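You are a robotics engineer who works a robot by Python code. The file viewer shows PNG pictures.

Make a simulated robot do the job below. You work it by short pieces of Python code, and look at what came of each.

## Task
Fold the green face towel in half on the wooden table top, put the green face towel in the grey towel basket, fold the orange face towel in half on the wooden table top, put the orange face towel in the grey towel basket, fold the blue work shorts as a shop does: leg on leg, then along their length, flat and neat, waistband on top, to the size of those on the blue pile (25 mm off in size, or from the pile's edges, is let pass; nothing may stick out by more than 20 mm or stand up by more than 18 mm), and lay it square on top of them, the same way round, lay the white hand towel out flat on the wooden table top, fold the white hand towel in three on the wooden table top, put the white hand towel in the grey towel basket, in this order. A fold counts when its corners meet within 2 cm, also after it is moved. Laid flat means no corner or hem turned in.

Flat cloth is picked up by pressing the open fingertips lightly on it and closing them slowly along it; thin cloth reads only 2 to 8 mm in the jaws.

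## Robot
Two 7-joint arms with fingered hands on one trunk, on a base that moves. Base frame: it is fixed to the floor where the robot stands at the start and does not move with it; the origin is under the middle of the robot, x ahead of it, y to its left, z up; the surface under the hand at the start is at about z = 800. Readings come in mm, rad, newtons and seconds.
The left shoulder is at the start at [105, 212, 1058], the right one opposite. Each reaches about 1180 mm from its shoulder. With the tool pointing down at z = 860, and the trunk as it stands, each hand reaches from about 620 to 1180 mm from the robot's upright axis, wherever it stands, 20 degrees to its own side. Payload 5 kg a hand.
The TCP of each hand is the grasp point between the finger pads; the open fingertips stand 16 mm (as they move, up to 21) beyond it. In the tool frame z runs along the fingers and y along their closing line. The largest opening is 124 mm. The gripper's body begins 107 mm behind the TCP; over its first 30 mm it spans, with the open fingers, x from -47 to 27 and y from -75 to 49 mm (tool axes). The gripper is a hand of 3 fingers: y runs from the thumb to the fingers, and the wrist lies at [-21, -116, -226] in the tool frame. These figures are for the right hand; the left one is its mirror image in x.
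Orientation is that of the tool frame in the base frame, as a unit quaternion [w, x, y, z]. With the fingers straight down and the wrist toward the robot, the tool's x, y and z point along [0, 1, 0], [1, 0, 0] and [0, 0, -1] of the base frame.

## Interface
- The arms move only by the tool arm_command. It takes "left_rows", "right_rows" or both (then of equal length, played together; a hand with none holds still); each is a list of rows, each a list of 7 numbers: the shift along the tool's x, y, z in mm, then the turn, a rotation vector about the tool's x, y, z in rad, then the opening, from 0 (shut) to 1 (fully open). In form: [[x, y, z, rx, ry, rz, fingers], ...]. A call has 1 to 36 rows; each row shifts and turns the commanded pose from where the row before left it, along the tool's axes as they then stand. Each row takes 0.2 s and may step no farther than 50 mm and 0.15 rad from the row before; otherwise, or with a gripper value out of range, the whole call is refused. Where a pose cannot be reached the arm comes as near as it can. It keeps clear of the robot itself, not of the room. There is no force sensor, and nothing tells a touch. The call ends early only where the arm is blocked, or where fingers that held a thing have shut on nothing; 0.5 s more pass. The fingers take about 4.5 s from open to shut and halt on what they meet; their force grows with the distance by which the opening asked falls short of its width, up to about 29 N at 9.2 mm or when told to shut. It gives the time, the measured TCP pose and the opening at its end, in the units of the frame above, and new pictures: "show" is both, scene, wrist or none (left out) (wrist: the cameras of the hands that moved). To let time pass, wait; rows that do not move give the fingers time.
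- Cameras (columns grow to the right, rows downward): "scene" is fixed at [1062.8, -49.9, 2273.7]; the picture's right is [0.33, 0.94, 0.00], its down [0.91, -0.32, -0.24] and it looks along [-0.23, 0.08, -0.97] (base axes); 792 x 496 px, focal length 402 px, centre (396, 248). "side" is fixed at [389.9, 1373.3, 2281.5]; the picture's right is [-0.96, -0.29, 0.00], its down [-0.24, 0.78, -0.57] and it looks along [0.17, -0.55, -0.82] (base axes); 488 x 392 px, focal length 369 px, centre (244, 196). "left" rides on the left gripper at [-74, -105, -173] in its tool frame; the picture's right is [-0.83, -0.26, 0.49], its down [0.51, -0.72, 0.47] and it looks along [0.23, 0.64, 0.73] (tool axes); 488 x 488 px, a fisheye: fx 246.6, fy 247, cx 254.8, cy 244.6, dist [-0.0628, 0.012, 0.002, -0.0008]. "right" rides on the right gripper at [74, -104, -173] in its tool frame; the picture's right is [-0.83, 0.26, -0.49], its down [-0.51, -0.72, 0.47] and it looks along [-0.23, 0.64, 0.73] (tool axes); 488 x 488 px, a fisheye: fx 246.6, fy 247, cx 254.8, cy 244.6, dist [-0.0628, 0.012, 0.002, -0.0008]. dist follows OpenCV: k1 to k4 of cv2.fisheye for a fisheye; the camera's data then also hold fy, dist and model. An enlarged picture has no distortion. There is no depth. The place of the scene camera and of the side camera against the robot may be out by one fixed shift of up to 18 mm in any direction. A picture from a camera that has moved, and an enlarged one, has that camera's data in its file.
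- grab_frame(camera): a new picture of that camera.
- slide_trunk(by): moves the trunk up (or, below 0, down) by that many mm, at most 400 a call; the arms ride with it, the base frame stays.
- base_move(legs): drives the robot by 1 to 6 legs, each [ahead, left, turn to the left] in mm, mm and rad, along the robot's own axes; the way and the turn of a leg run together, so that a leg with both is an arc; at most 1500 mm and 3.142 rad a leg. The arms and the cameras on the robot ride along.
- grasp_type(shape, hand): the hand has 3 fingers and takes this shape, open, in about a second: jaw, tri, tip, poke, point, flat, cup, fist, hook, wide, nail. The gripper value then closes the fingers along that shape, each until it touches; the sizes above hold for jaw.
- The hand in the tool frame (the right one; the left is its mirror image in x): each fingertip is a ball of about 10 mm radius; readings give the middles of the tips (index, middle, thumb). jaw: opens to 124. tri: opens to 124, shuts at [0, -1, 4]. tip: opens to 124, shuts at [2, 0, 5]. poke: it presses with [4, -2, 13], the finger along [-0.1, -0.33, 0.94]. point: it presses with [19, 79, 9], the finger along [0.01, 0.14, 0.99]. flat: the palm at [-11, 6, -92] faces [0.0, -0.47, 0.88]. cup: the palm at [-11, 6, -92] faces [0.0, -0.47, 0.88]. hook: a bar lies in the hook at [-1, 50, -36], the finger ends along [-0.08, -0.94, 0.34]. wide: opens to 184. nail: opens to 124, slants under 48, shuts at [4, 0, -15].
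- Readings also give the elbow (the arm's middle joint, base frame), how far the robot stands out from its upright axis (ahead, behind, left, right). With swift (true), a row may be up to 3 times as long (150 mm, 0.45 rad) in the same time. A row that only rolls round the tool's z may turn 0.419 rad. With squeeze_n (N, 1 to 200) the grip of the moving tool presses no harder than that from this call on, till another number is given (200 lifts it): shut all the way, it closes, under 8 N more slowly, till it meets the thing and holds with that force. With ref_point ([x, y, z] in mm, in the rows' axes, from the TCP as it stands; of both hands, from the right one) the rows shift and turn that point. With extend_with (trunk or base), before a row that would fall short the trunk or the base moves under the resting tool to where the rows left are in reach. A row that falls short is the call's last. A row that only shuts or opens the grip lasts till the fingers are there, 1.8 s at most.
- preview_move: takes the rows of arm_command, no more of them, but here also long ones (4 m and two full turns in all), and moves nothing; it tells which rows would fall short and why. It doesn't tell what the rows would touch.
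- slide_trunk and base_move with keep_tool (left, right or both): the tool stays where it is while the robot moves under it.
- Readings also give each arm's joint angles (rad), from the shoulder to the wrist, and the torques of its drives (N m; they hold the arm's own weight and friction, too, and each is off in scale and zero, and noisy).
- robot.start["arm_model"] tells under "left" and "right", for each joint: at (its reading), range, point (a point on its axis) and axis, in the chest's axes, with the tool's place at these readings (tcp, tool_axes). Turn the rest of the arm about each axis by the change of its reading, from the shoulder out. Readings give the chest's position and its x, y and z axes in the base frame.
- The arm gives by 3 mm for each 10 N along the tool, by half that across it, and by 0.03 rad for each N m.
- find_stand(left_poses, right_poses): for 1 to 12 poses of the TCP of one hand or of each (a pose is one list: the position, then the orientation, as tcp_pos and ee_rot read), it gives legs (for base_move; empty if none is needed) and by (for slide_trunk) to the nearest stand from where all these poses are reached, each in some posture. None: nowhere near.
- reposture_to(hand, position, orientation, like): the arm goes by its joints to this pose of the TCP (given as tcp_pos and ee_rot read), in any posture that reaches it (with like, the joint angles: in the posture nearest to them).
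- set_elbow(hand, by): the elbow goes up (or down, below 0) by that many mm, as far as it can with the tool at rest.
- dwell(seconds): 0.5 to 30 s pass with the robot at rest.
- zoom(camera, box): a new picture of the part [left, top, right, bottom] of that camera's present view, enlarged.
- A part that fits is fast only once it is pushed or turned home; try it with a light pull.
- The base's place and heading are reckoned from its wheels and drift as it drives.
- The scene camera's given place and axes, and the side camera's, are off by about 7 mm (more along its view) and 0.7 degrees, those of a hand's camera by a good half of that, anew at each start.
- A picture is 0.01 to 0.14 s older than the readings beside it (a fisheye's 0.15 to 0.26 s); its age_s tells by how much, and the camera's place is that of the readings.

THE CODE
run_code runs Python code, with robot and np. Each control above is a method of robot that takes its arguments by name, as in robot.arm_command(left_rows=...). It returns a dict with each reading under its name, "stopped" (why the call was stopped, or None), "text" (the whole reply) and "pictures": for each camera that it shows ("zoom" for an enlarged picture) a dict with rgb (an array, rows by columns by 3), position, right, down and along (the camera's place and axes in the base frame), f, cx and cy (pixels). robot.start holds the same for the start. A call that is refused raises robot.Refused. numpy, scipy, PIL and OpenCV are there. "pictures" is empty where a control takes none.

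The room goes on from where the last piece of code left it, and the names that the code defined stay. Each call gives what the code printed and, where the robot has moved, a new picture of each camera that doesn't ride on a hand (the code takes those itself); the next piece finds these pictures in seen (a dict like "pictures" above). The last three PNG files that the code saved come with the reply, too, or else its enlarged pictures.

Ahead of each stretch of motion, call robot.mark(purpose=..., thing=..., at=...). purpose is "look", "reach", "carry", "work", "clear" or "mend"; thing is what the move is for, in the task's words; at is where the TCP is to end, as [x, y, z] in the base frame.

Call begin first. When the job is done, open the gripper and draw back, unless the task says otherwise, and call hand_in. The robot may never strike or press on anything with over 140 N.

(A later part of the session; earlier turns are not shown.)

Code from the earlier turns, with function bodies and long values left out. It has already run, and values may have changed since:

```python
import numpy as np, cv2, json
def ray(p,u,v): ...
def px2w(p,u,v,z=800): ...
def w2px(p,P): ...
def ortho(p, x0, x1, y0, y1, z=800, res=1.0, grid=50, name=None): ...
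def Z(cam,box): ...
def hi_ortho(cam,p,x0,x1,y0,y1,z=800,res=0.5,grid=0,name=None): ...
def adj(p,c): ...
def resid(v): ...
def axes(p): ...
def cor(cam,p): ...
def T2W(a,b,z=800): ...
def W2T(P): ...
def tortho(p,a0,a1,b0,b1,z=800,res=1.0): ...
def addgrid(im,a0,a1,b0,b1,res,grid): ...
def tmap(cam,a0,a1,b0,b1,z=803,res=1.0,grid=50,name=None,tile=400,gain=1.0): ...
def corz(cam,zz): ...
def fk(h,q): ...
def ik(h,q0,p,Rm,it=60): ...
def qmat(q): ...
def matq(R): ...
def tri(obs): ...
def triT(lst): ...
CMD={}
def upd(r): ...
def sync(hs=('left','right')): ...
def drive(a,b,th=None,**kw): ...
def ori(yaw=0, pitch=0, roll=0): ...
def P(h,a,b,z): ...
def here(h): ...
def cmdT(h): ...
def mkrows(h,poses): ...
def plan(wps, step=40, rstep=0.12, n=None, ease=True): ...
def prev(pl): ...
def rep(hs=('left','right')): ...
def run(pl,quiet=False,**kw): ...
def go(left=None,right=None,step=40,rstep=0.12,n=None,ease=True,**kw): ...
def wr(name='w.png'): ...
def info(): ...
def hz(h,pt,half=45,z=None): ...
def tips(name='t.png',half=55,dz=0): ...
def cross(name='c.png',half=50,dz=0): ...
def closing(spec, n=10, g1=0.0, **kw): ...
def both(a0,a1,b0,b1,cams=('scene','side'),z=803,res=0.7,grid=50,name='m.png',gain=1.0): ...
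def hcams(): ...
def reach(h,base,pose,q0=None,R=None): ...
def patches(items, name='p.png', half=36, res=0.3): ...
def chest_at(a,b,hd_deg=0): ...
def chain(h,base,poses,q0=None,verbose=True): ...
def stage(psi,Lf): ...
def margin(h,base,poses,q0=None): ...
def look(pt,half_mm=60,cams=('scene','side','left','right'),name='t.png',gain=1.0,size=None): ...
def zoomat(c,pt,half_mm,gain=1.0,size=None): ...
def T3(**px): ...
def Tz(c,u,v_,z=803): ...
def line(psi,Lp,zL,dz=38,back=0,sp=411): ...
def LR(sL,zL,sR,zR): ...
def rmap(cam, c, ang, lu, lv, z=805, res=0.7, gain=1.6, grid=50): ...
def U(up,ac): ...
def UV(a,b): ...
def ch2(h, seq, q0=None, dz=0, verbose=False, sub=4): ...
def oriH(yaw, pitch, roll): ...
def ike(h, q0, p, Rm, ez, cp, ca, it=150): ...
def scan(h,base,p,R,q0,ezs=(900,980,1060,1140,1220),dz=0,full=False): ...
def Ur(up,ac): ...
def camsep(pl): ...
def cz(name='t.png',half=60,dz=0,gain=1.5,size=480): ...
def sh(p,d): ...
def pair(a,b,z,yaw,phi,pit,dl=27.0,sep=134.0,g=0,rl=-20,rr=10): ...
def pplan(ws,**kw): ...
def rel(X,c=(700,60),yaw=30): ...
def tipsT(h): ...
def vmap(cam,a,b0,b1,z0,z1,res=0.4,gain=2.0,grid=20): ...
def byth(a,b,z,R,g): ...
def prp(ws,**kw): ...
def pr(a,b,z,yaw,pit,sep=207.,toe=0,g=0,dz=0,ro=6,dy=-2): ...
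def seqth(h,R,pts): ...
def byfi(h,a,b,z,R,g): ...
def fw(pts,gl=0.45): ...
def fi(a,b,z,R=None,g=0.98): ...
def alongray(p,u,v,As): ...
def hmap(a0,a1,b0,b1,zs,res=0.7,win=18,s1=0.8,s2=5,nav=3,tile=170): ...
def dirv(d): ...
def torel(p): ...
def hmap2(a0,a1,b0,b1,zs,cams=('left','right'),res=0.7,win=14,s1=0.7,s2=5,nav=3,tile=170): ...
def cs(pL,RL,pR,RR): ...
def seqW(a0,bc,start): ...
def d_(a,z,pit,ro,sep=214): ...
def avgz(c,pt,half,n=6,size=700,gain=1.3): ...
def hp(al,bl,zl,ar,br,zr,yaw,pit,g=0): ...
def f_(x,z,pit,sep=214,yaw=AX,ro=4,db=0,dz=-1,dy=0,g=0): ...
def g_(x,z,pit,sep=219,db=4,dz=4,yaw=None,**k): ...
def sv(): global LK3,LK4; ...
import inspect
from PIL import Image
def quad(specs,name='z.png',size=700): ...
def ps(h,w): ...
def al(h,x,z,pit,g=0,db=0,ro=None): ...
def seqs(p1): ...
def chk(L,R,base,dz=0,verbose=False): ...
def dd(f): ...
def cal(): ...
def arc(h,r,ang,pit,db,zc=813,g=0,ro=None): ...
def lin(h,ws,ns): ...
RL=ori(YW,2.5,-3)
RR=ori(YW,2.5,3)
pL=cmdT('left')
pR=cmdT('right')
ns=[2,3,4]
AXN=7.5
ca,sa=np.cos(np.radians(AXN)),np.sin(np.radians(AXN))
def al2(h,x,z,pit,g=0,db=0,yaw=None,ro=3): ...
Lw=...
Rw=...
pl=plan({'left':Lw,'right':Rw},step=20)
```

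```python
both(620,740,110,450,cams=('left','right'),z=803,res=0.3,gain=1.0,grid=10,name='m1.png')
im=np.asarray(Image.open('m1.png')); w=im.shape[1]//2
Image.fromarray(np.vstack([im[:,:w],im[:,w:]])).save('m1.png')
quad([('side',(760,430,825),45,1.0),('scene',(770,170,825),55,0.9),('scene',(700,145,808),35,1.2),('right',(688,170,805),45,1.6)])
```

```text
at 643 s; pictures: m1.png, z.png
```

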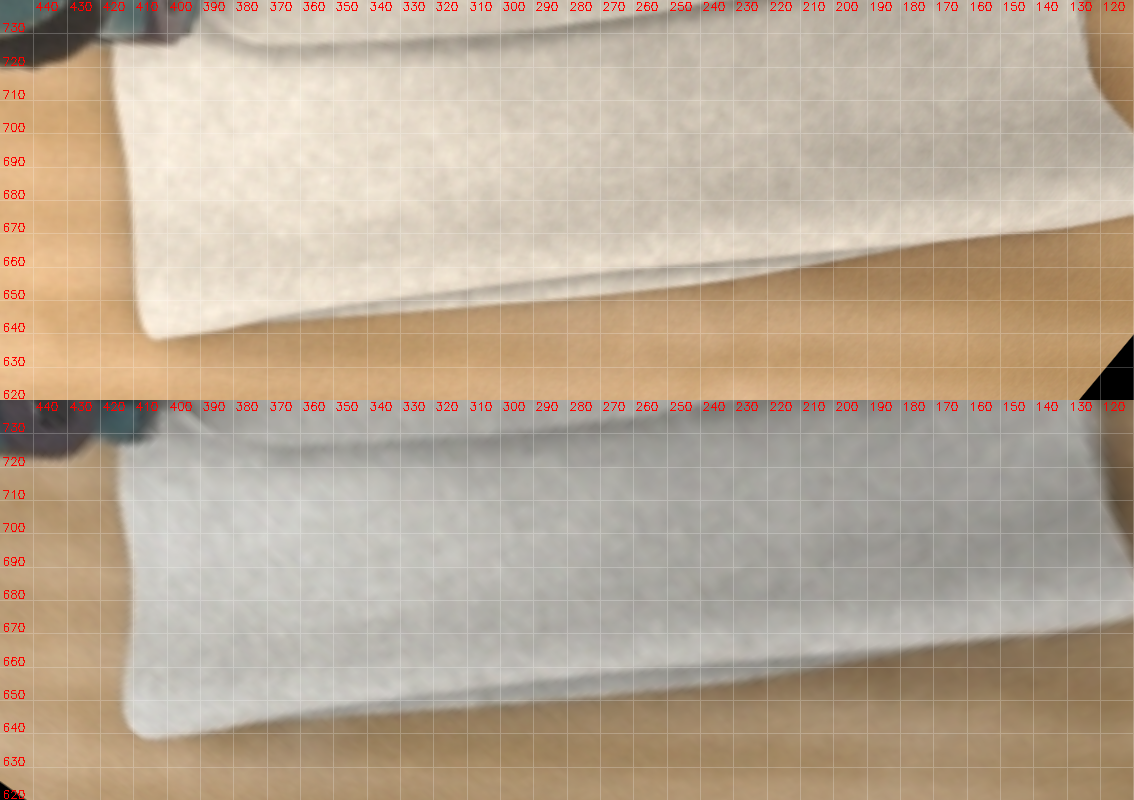

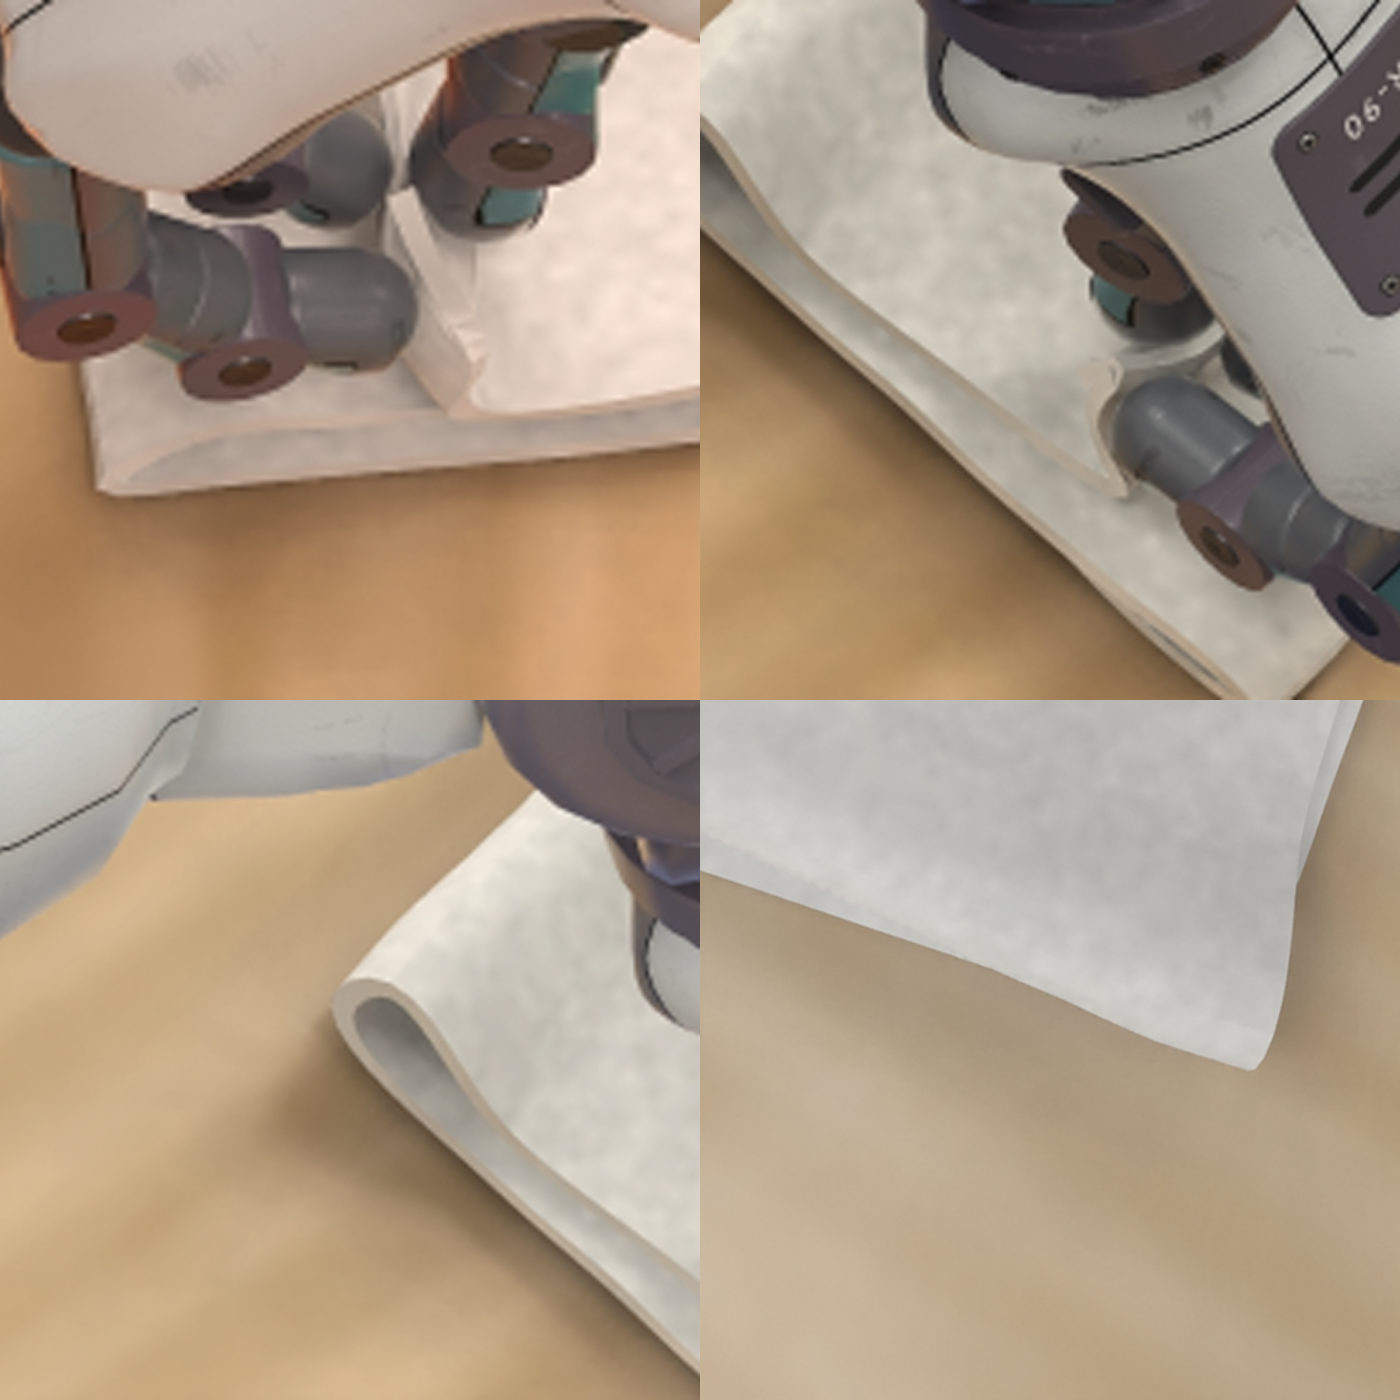

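```python
def th(h,a0,b0,dx,z,pit,g,ro=3):
    return byth(a0+dx*ca,b0+dx*sa,z,ori(AXN,pit,-ro if h=='left' else ro),g)
TL=(742,407); TR=(772,185)
def first(h,T,dx,z):
    w=th(h,*T,dx,z,-3,0.0); return w
Lw=[first('left',TL,8,833),th('left',*TL,8,832.5,3,0.10),th('left',*TL,12,832,9,0.22),th('left',*TL,62,830,10,0.30),th('left',*TL,66,842,10,0.30),th('left',*TL,50,880,14,0.30)]
Rw=[first('right',TR,8,833),th('right',*TR,8,832.5,3,0.10),th('right',*TR,12,831.5,9,0.22),th('right',*TR,62,829,10,0.30),th('right',*TR,66,842,10,0.30),th('right',*TR,50,880,14,0.30)]
ns=[3,3,3,7,1,3]
pl={'left':lin('left',Lw,ns),'right':lin('right',Rw,ns)}
print(min(camsep(pl)),np.round(Lw[0][:3],1),np.round(Rw[0][:3],1)); prev(pl)
robot.mark(purpose='work',thing='white hand towel',at=T2W(*Lw[3][:3]).tolist())
run(pl)
sv()
```

```text
98 [760.5 409.6 835.9] [790.5 187.3 835.9]
20 rows: every row is in reach
left fingertips at the last pose, as now bent (base frame): [[665.0, 613.0, 890.0], [655.0, 636.0, 889.0], [643.0, 610.0, 885.0]]
right fingertips at the last pose, as now bent (base frame): [[755.0, 424.0, 895.0], [763.0, 401.0, 894.0], [740.0, 408.0, 892.0]]
t 647.5
left at [818.59 417.04 890.1 ] cmd [818.7  417.28 890.43] w 38.4 q [-0.57  2.26  1.11  1.58  1.02 -0.79  1.15]
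right at [848.87 194.63 890.1 ] cmd [848.75 194.92 890.43] w 35.6 q [ 2.31  0.29 -1.65  1.32  0.91 -1.    1.15]
at 648 s; pictures: scene, side, t2.png, m.png
```

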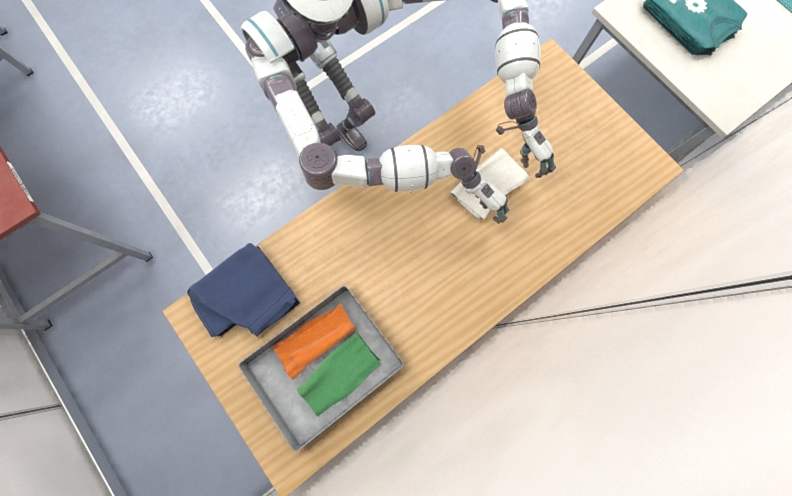

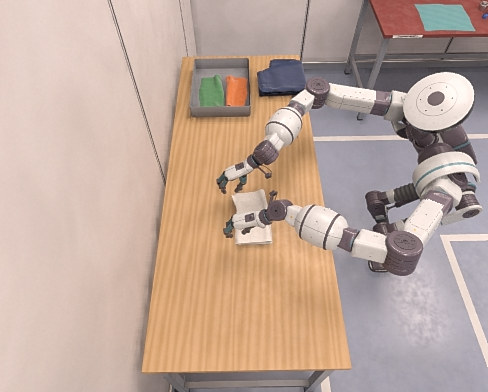

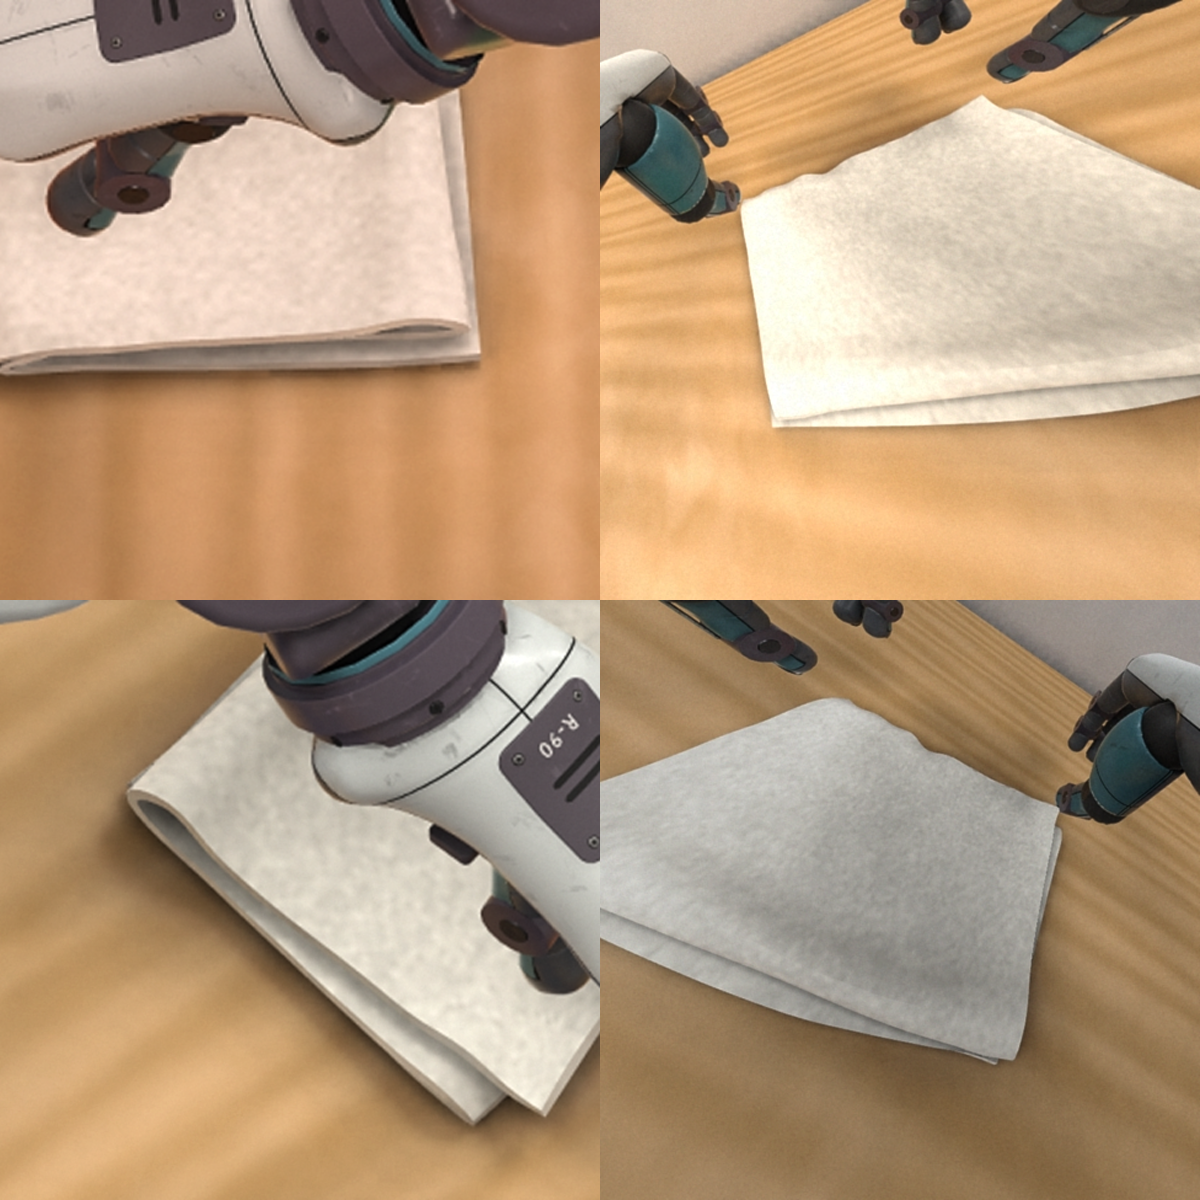

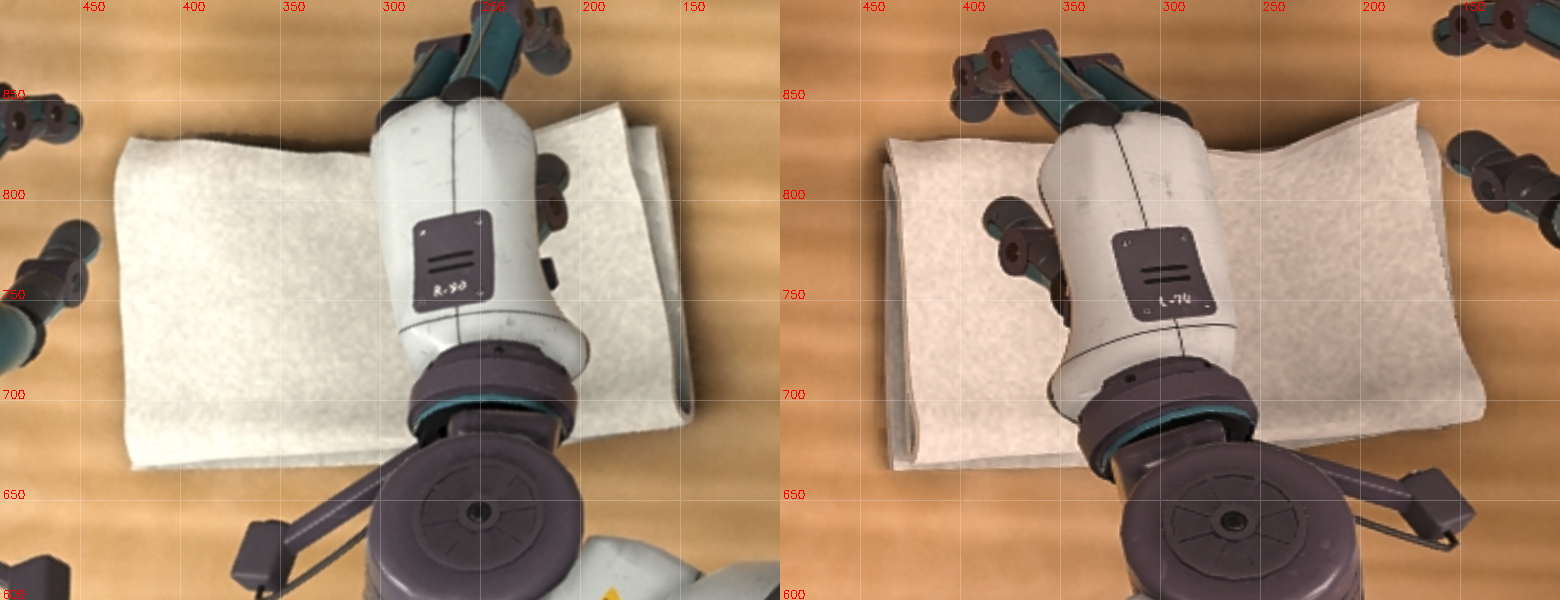

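```python
quad([('side',(820,432,810),30,1.0),('scene',(820,428,810),30,0.85),('scene',(838,170,810),30,0.85),('side',(838,172,810),30,1.0)])
patches([(c,*p) for p in [(831,432,806),(818,436,806),(849,177,815),(837,163,806),(666,426,803),(669,422,812),(689,146,812),(688,152,803)] for c in ('scene','side')],half=30,res=0.2)
```

```text
at 648 s; pictures: z.png, p.png
```

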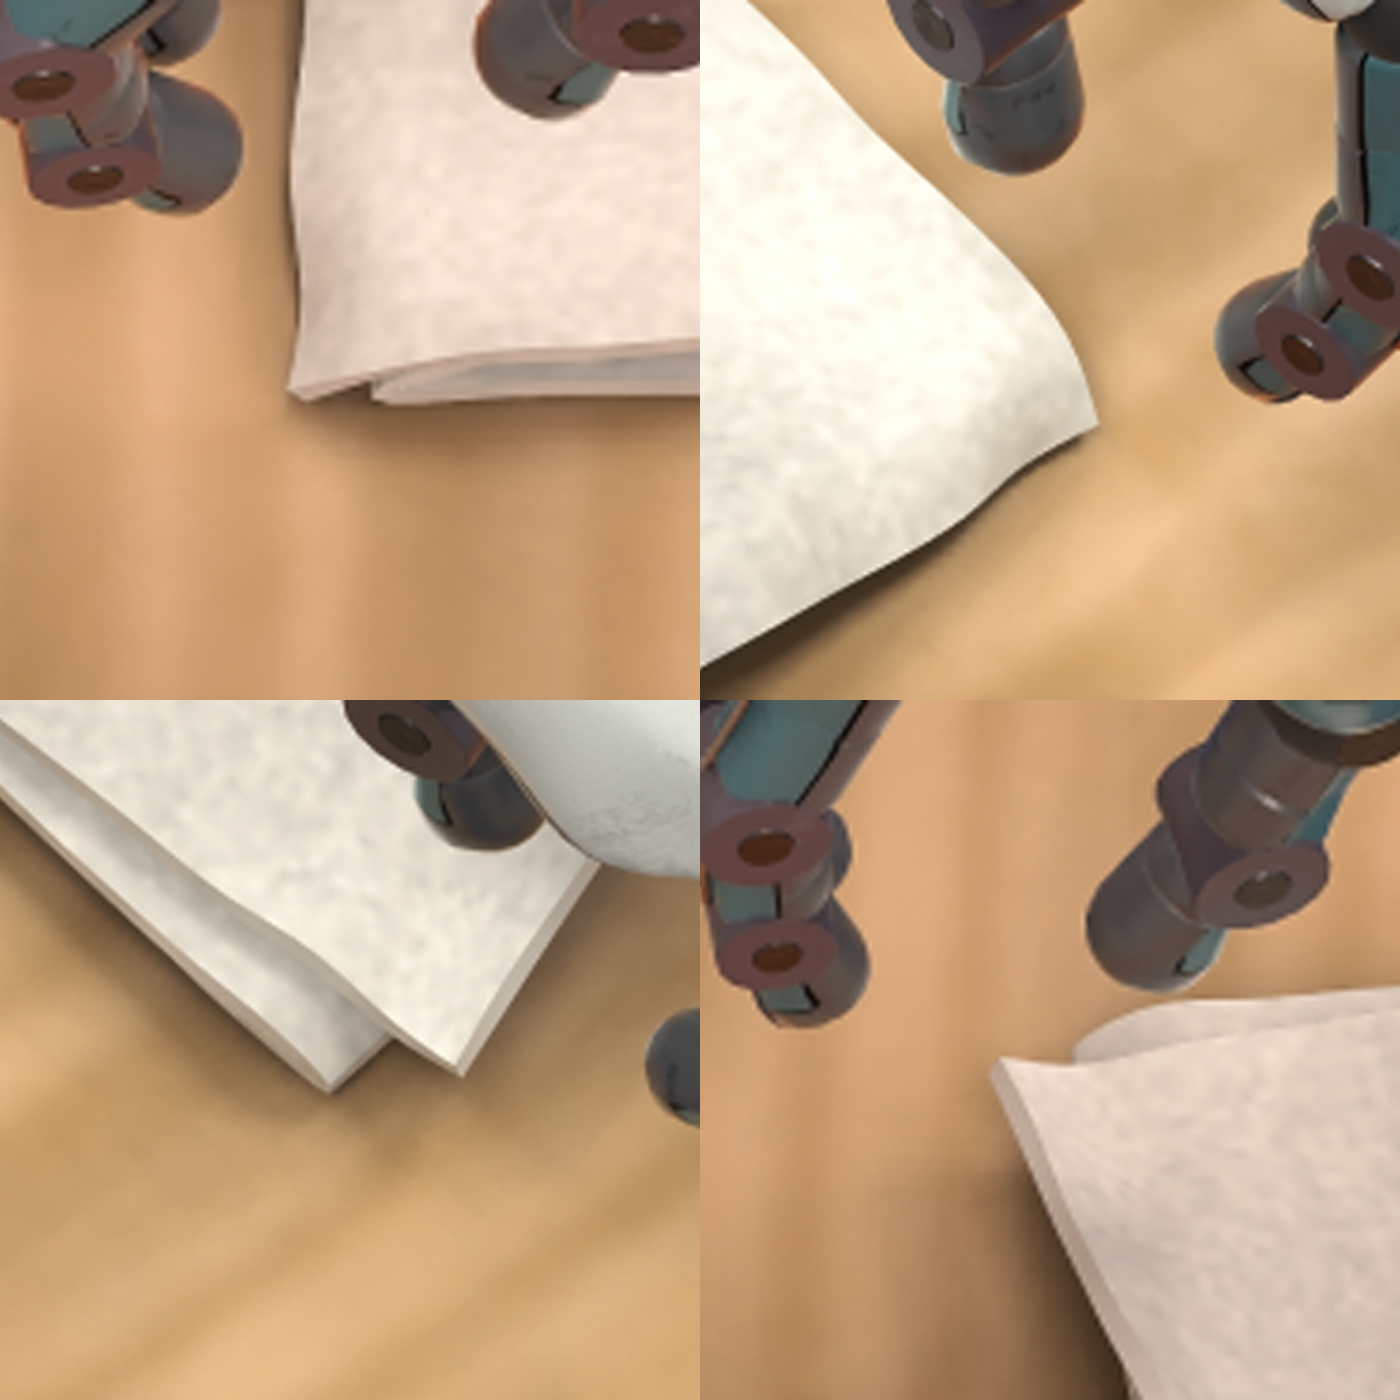

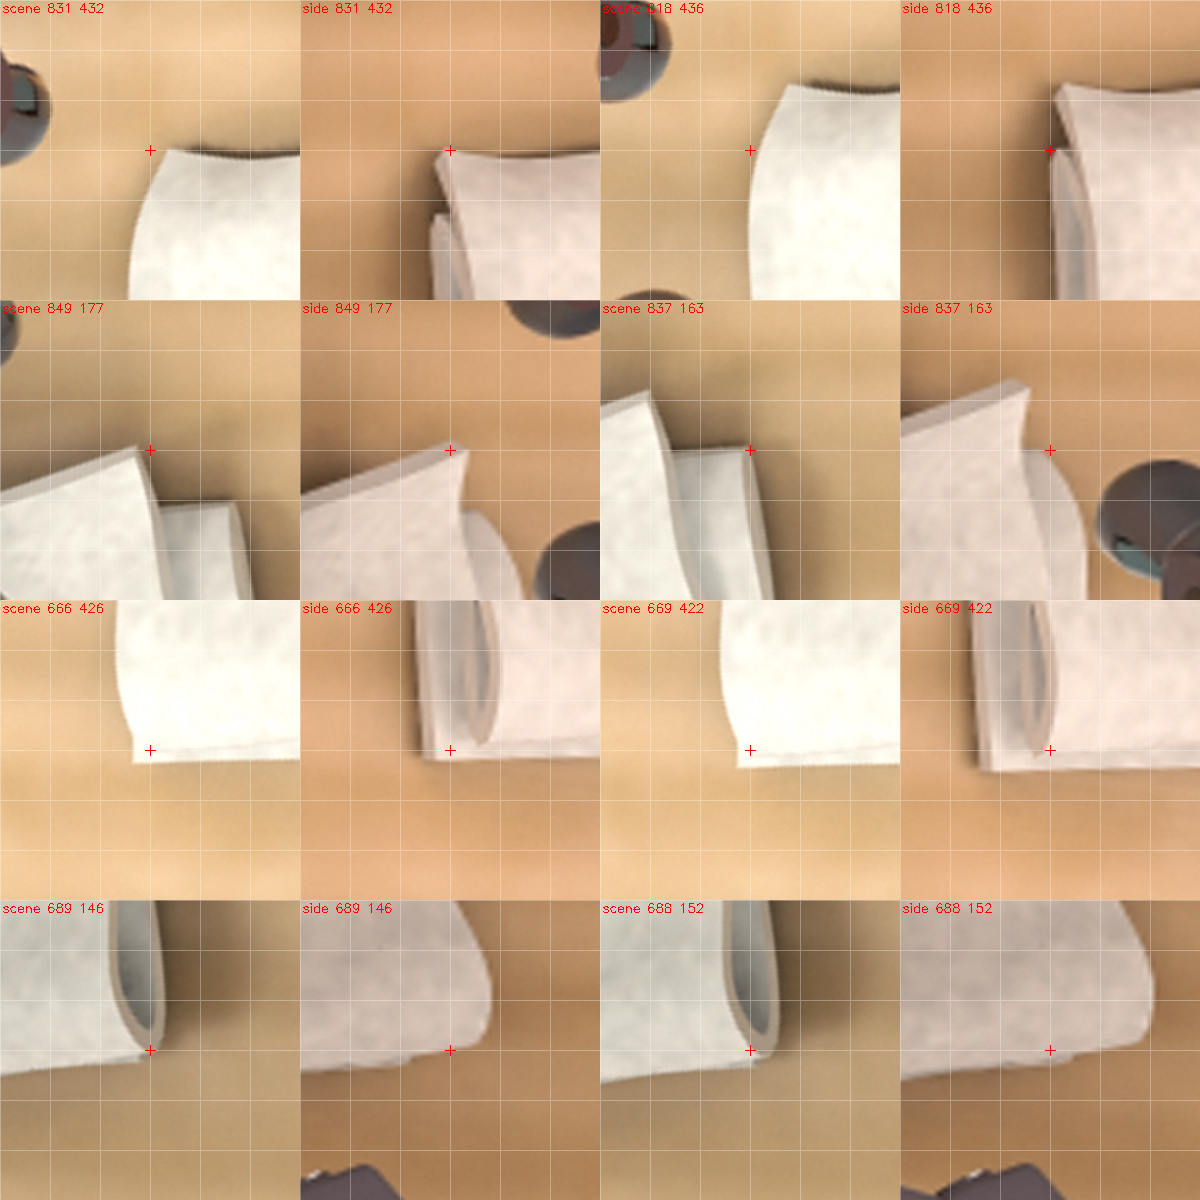

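```python
a=np.asarray(avgz('left',(825,320,812),150,n=6,size=900,gain=0.9)); b=np.asarray(avgz('right',(825,290,812),150,n=6,size=900,gain=1.5))
Image.fromarray(np.hstack([a,b]).astype(np.uint8)).save('t.png')
quad([('side',(825,280,812),70,1.0),('scene',(820,360,812),70,0.8)])
```

```text
at 648 s; pictures: t.png, z.png
```

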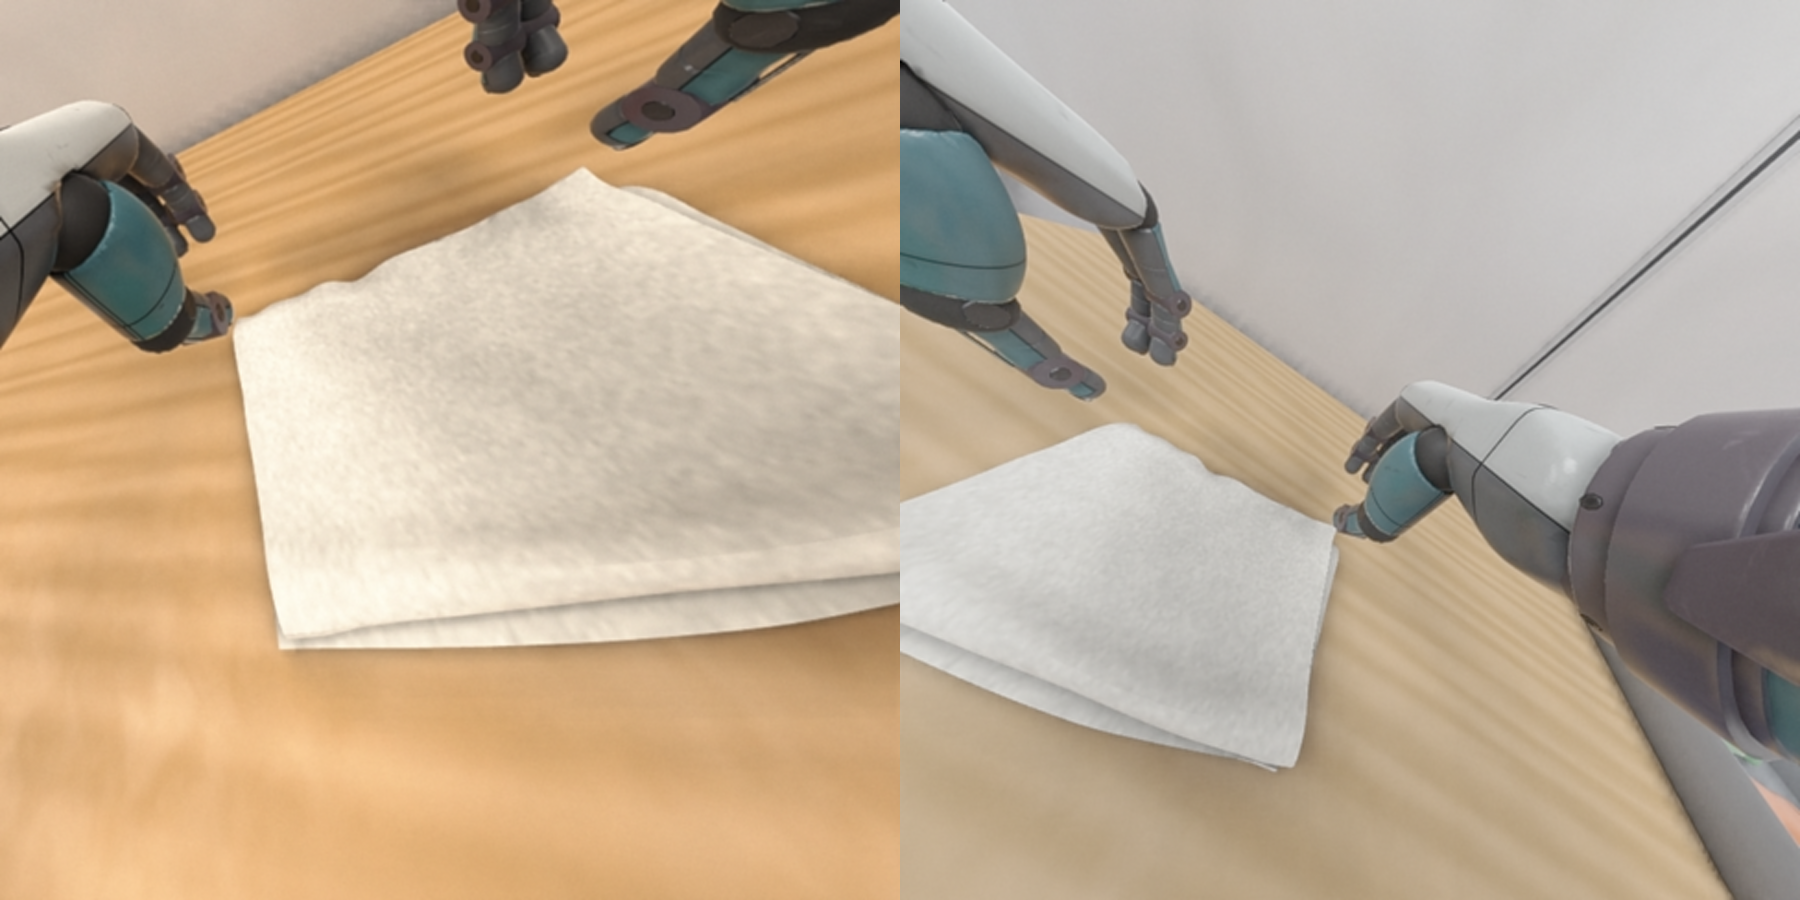

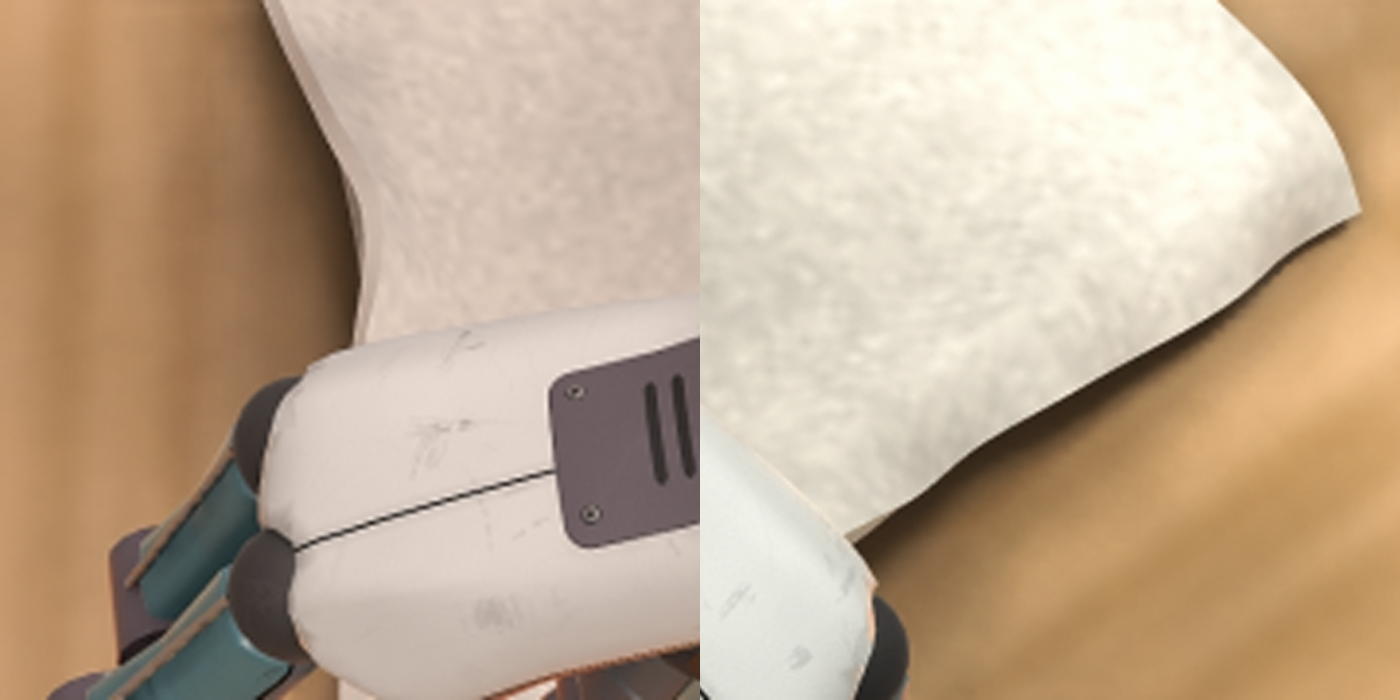

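```python
def idx(a,b,z,R,g):
    # TCP pose that puts the right index tip centre at table point (a,b,z)
    d=R@np.array([9.2,10+62*g,4.6]); o=np.array(W2T(*d))-np.array(W2T(0,0,0))
    return (a-o[0],b-o[1],z-o[2],R,g)
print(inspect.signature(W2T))
try:
    RRx=ori(12,-15,0)
    w=idx(844,195,834,RRx,0.5)
except Exception as e:
    print(e)
    def idx(a,b,z,R,g):
        d=R@np.array([9.2,10+62*g,4.6]); o=np.array(W2T(d))-np.array(W2T(np.zeros(3)))
        return (a-o[0],b-o[1],z-o[2],R,g)
    w=idx(844,195,834,RRx,0.5)
Rw=[idx(846,196,846,RRx,0.5),idx(844,192,825,RRx,0.5),idx(843.5,188,814.8,RRx,0.5),idx(843,175,814.8,RRx,0.5),idx(845,174,824,RRx,0.5),idx(835,190,872,ori(8,-4,2),0.55)]
pL=cmdT('left')
LW=(772,408,880,ori(4,2,-4),0.55)
ns=[7,3,3,4,1,4]
pl={'left':lin('left',[LW,LW],[10,12]),'right':lin('right',Rw,ns)}
print([np.round(w[:3],1).tolist() for w in Rw],min(camsep(pl))); prev(pl)
```

```text
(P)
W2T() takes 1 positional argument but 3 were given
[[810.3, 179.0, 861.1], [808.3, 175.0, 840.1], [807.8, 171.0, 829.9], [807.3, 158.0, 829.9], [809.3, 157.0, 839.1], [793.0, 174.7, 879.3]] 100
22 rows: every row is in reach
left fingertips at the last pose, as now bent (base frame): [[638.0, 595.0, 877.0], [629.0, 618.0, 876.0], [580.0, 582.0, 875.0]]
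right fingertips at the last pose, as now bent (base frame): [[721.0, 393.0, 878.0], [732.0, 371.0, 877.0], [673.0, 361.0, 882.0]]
at 648 s; pictures: scene, side
```

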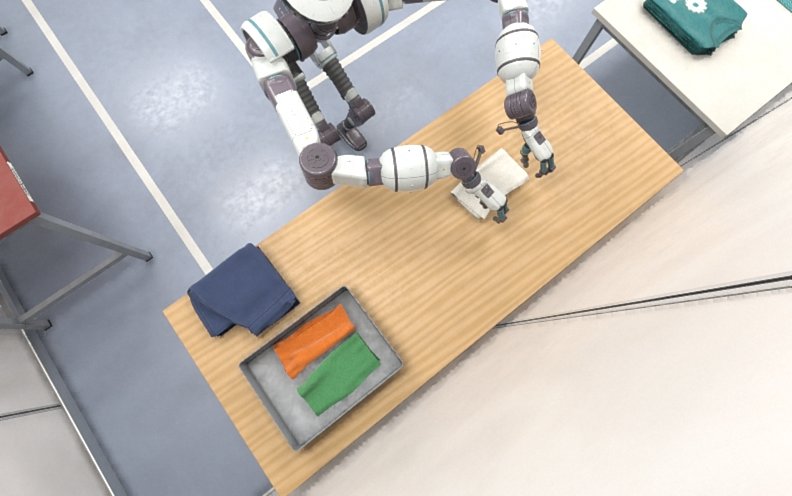

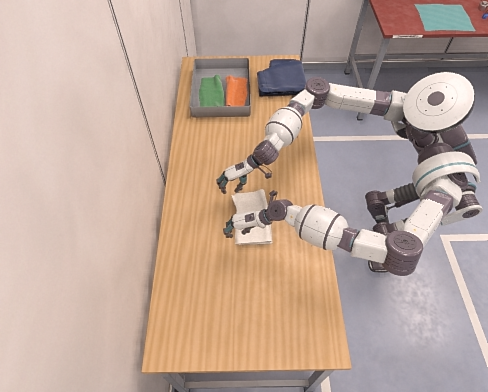

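```python
robot.mark(purpose='work',thing='white hand towel',at=T2W(*Rw[3][:3]).tolist())
pl={'left':lin('left',[LW],[9]),'right':lin('right',[Rw[0],idx(845,194,834,RRx,0.5)],[7,2])}
run(pl)
t=tipsT('right'); print(t)
patches([(c,*p) for p in [t[0],t[1],t[2],(849,178,819)] for c in ('scene','side')],half=30,res=0.2)
```

```text
t 649.8
left at [772.08 408.   879.9 ] cmd [772. 408. 880.] w 67.1 q [-0.55  2.25  1.11  1.58  1.32 -0.86  0.92]
right at [808.92 176.42 848.9 ] cmd [809.34 177.01 849.05] w 60.1 q [ 2.29  0.17 -1.61  0.99  1.42 -1.28  0.65]
[[843.8 193.2 833.5]
 [849.5 169.2 832.9]
 [768.7 166.3 856.1]]
at 650 s; pictures: scene, side, p.png
```

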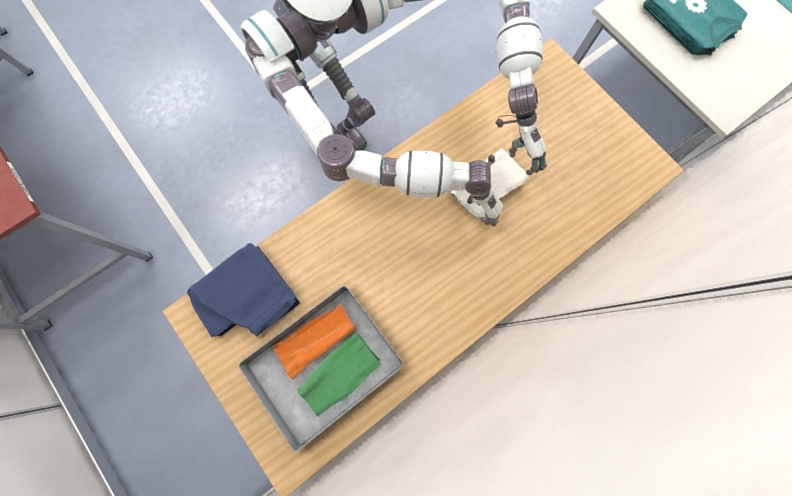

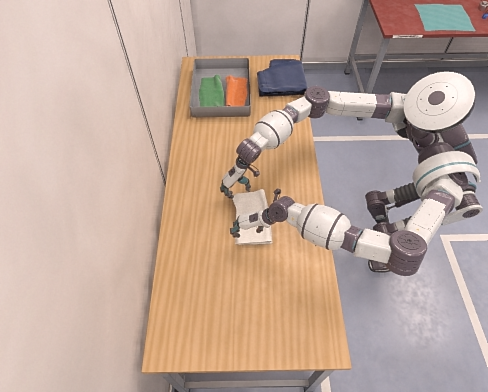

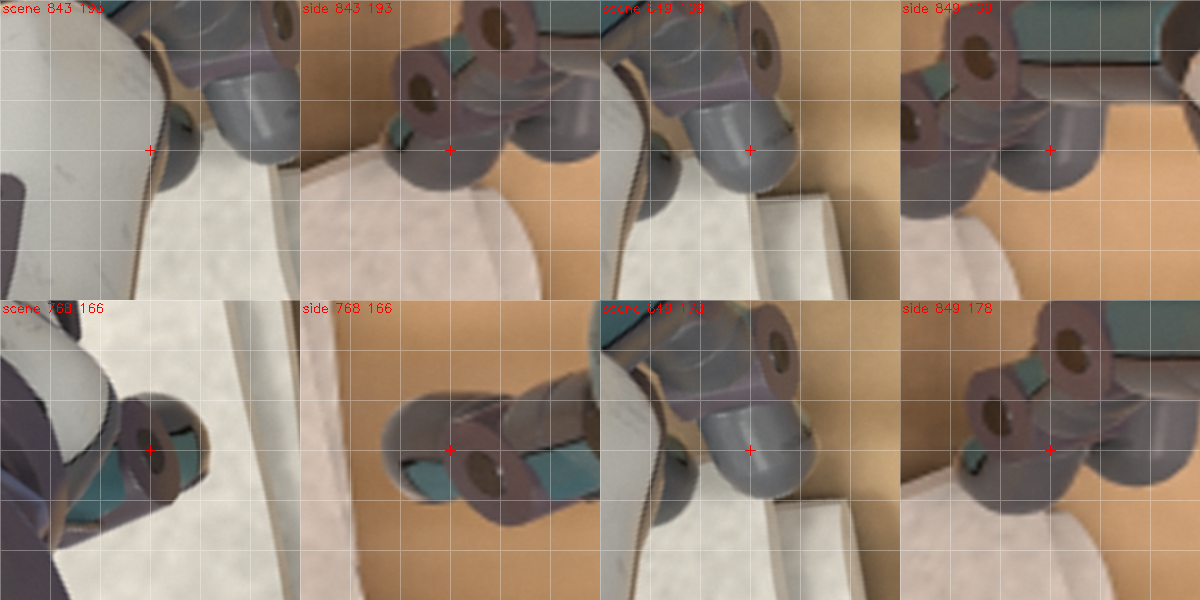

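```python
Rw=[idx(842,188,825,RRx,0.5),idx(841,185,814.8,RRx,0.5),idx(840,171,814.8,RRx,0.5),idx(841.5,170.5,824,RRx,0.5),idx(835,190,872,ori(8,-4,2),0.55)]
ns=[2,3,4,1,4]
pl={'right':lin('right',Rw,ns)}
run(pl)
quad([('scene',(838,170,810),30,0.85),('side',(838,172,810),30,1.0)])
patches([(c,*p) for p in [(845,168,808),(837,163,806),(689,146,812),(831,432,806)] for c in ('scene','side')],half=30,res=0.2)
```

```text
t 653.0
right at [791.79 173.91 879.3 ] cmd [793.03 174.66 879.34] w 67.1 q [ 2.34  0.29 -1.63  1.28  1.24 -1.19  0.95]
at 653 s; pictures: scene, side, z.png, p.png
```

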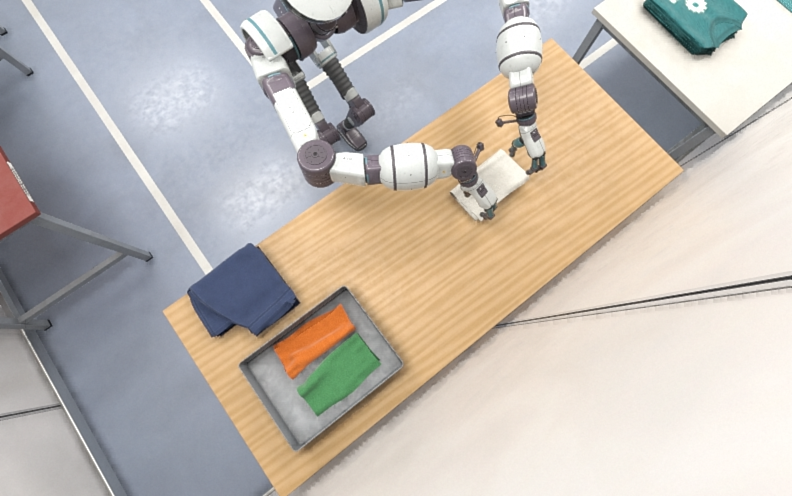

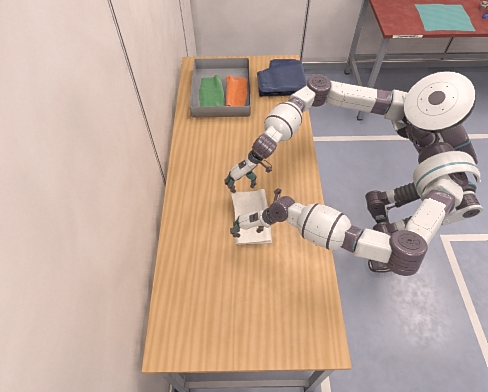

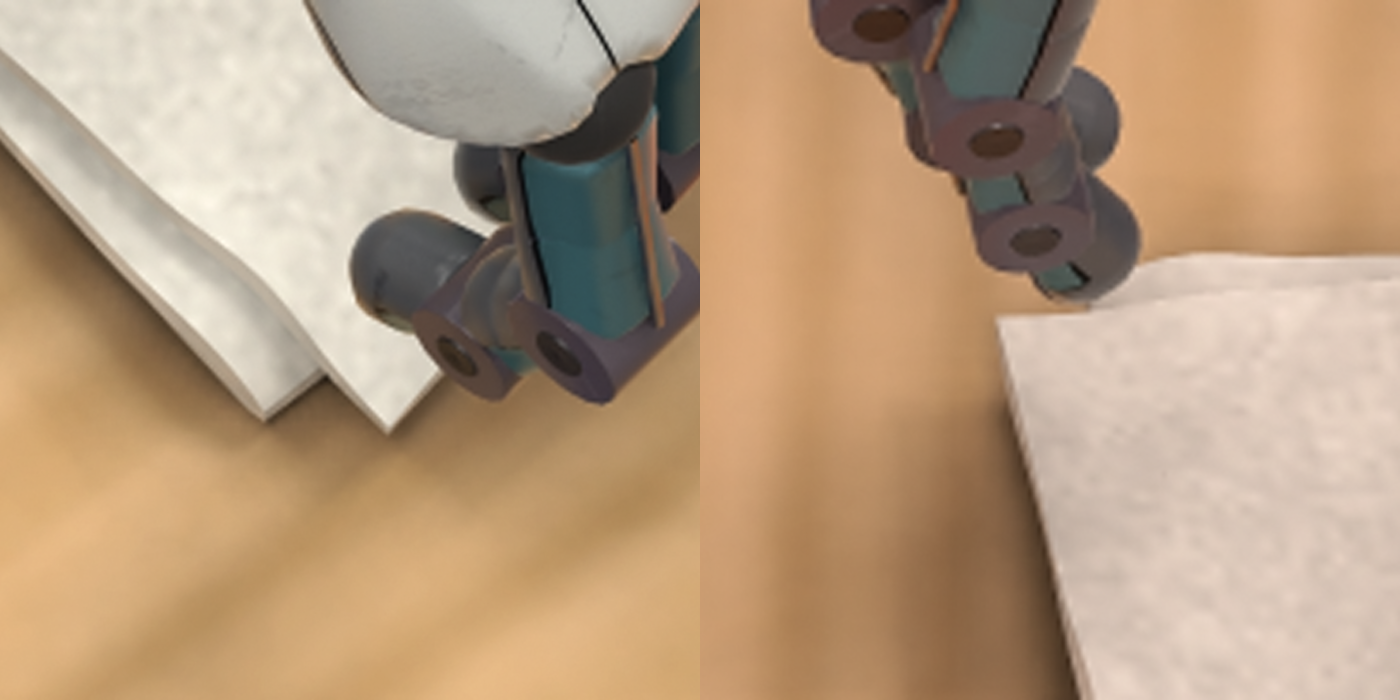

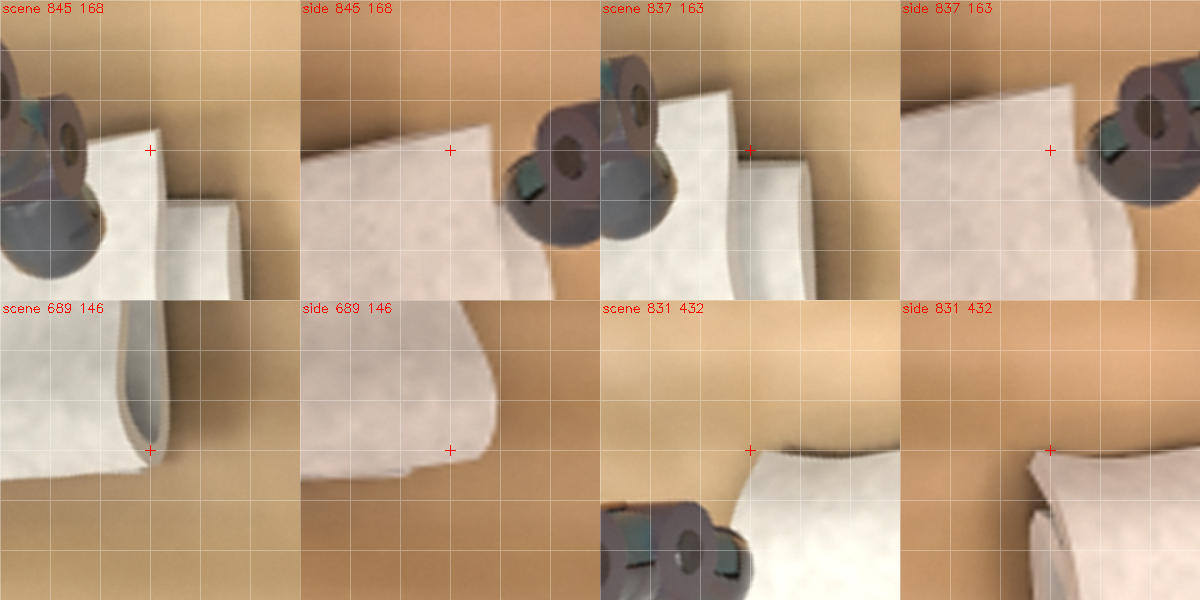

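```python
both(640,870,120,460,z=815,res=0.42,gain=0.75,grid=20)
quad([('side',(690,425,810),40,1.0),('scene',(705,145,810),40,0.9)])
print(tipsT('left'),tipsT('right'))
```

```text
[[816.3 401.8 878.1]
 [814.1 426.4 875.8]
 [726.2 404.1 874.2]] [[832.8 188.6 872.1]
 [835.8 163.8 870.8]
 [746.7 168.  878.9]]
at 653 s; pictures: m.png, z.png
```

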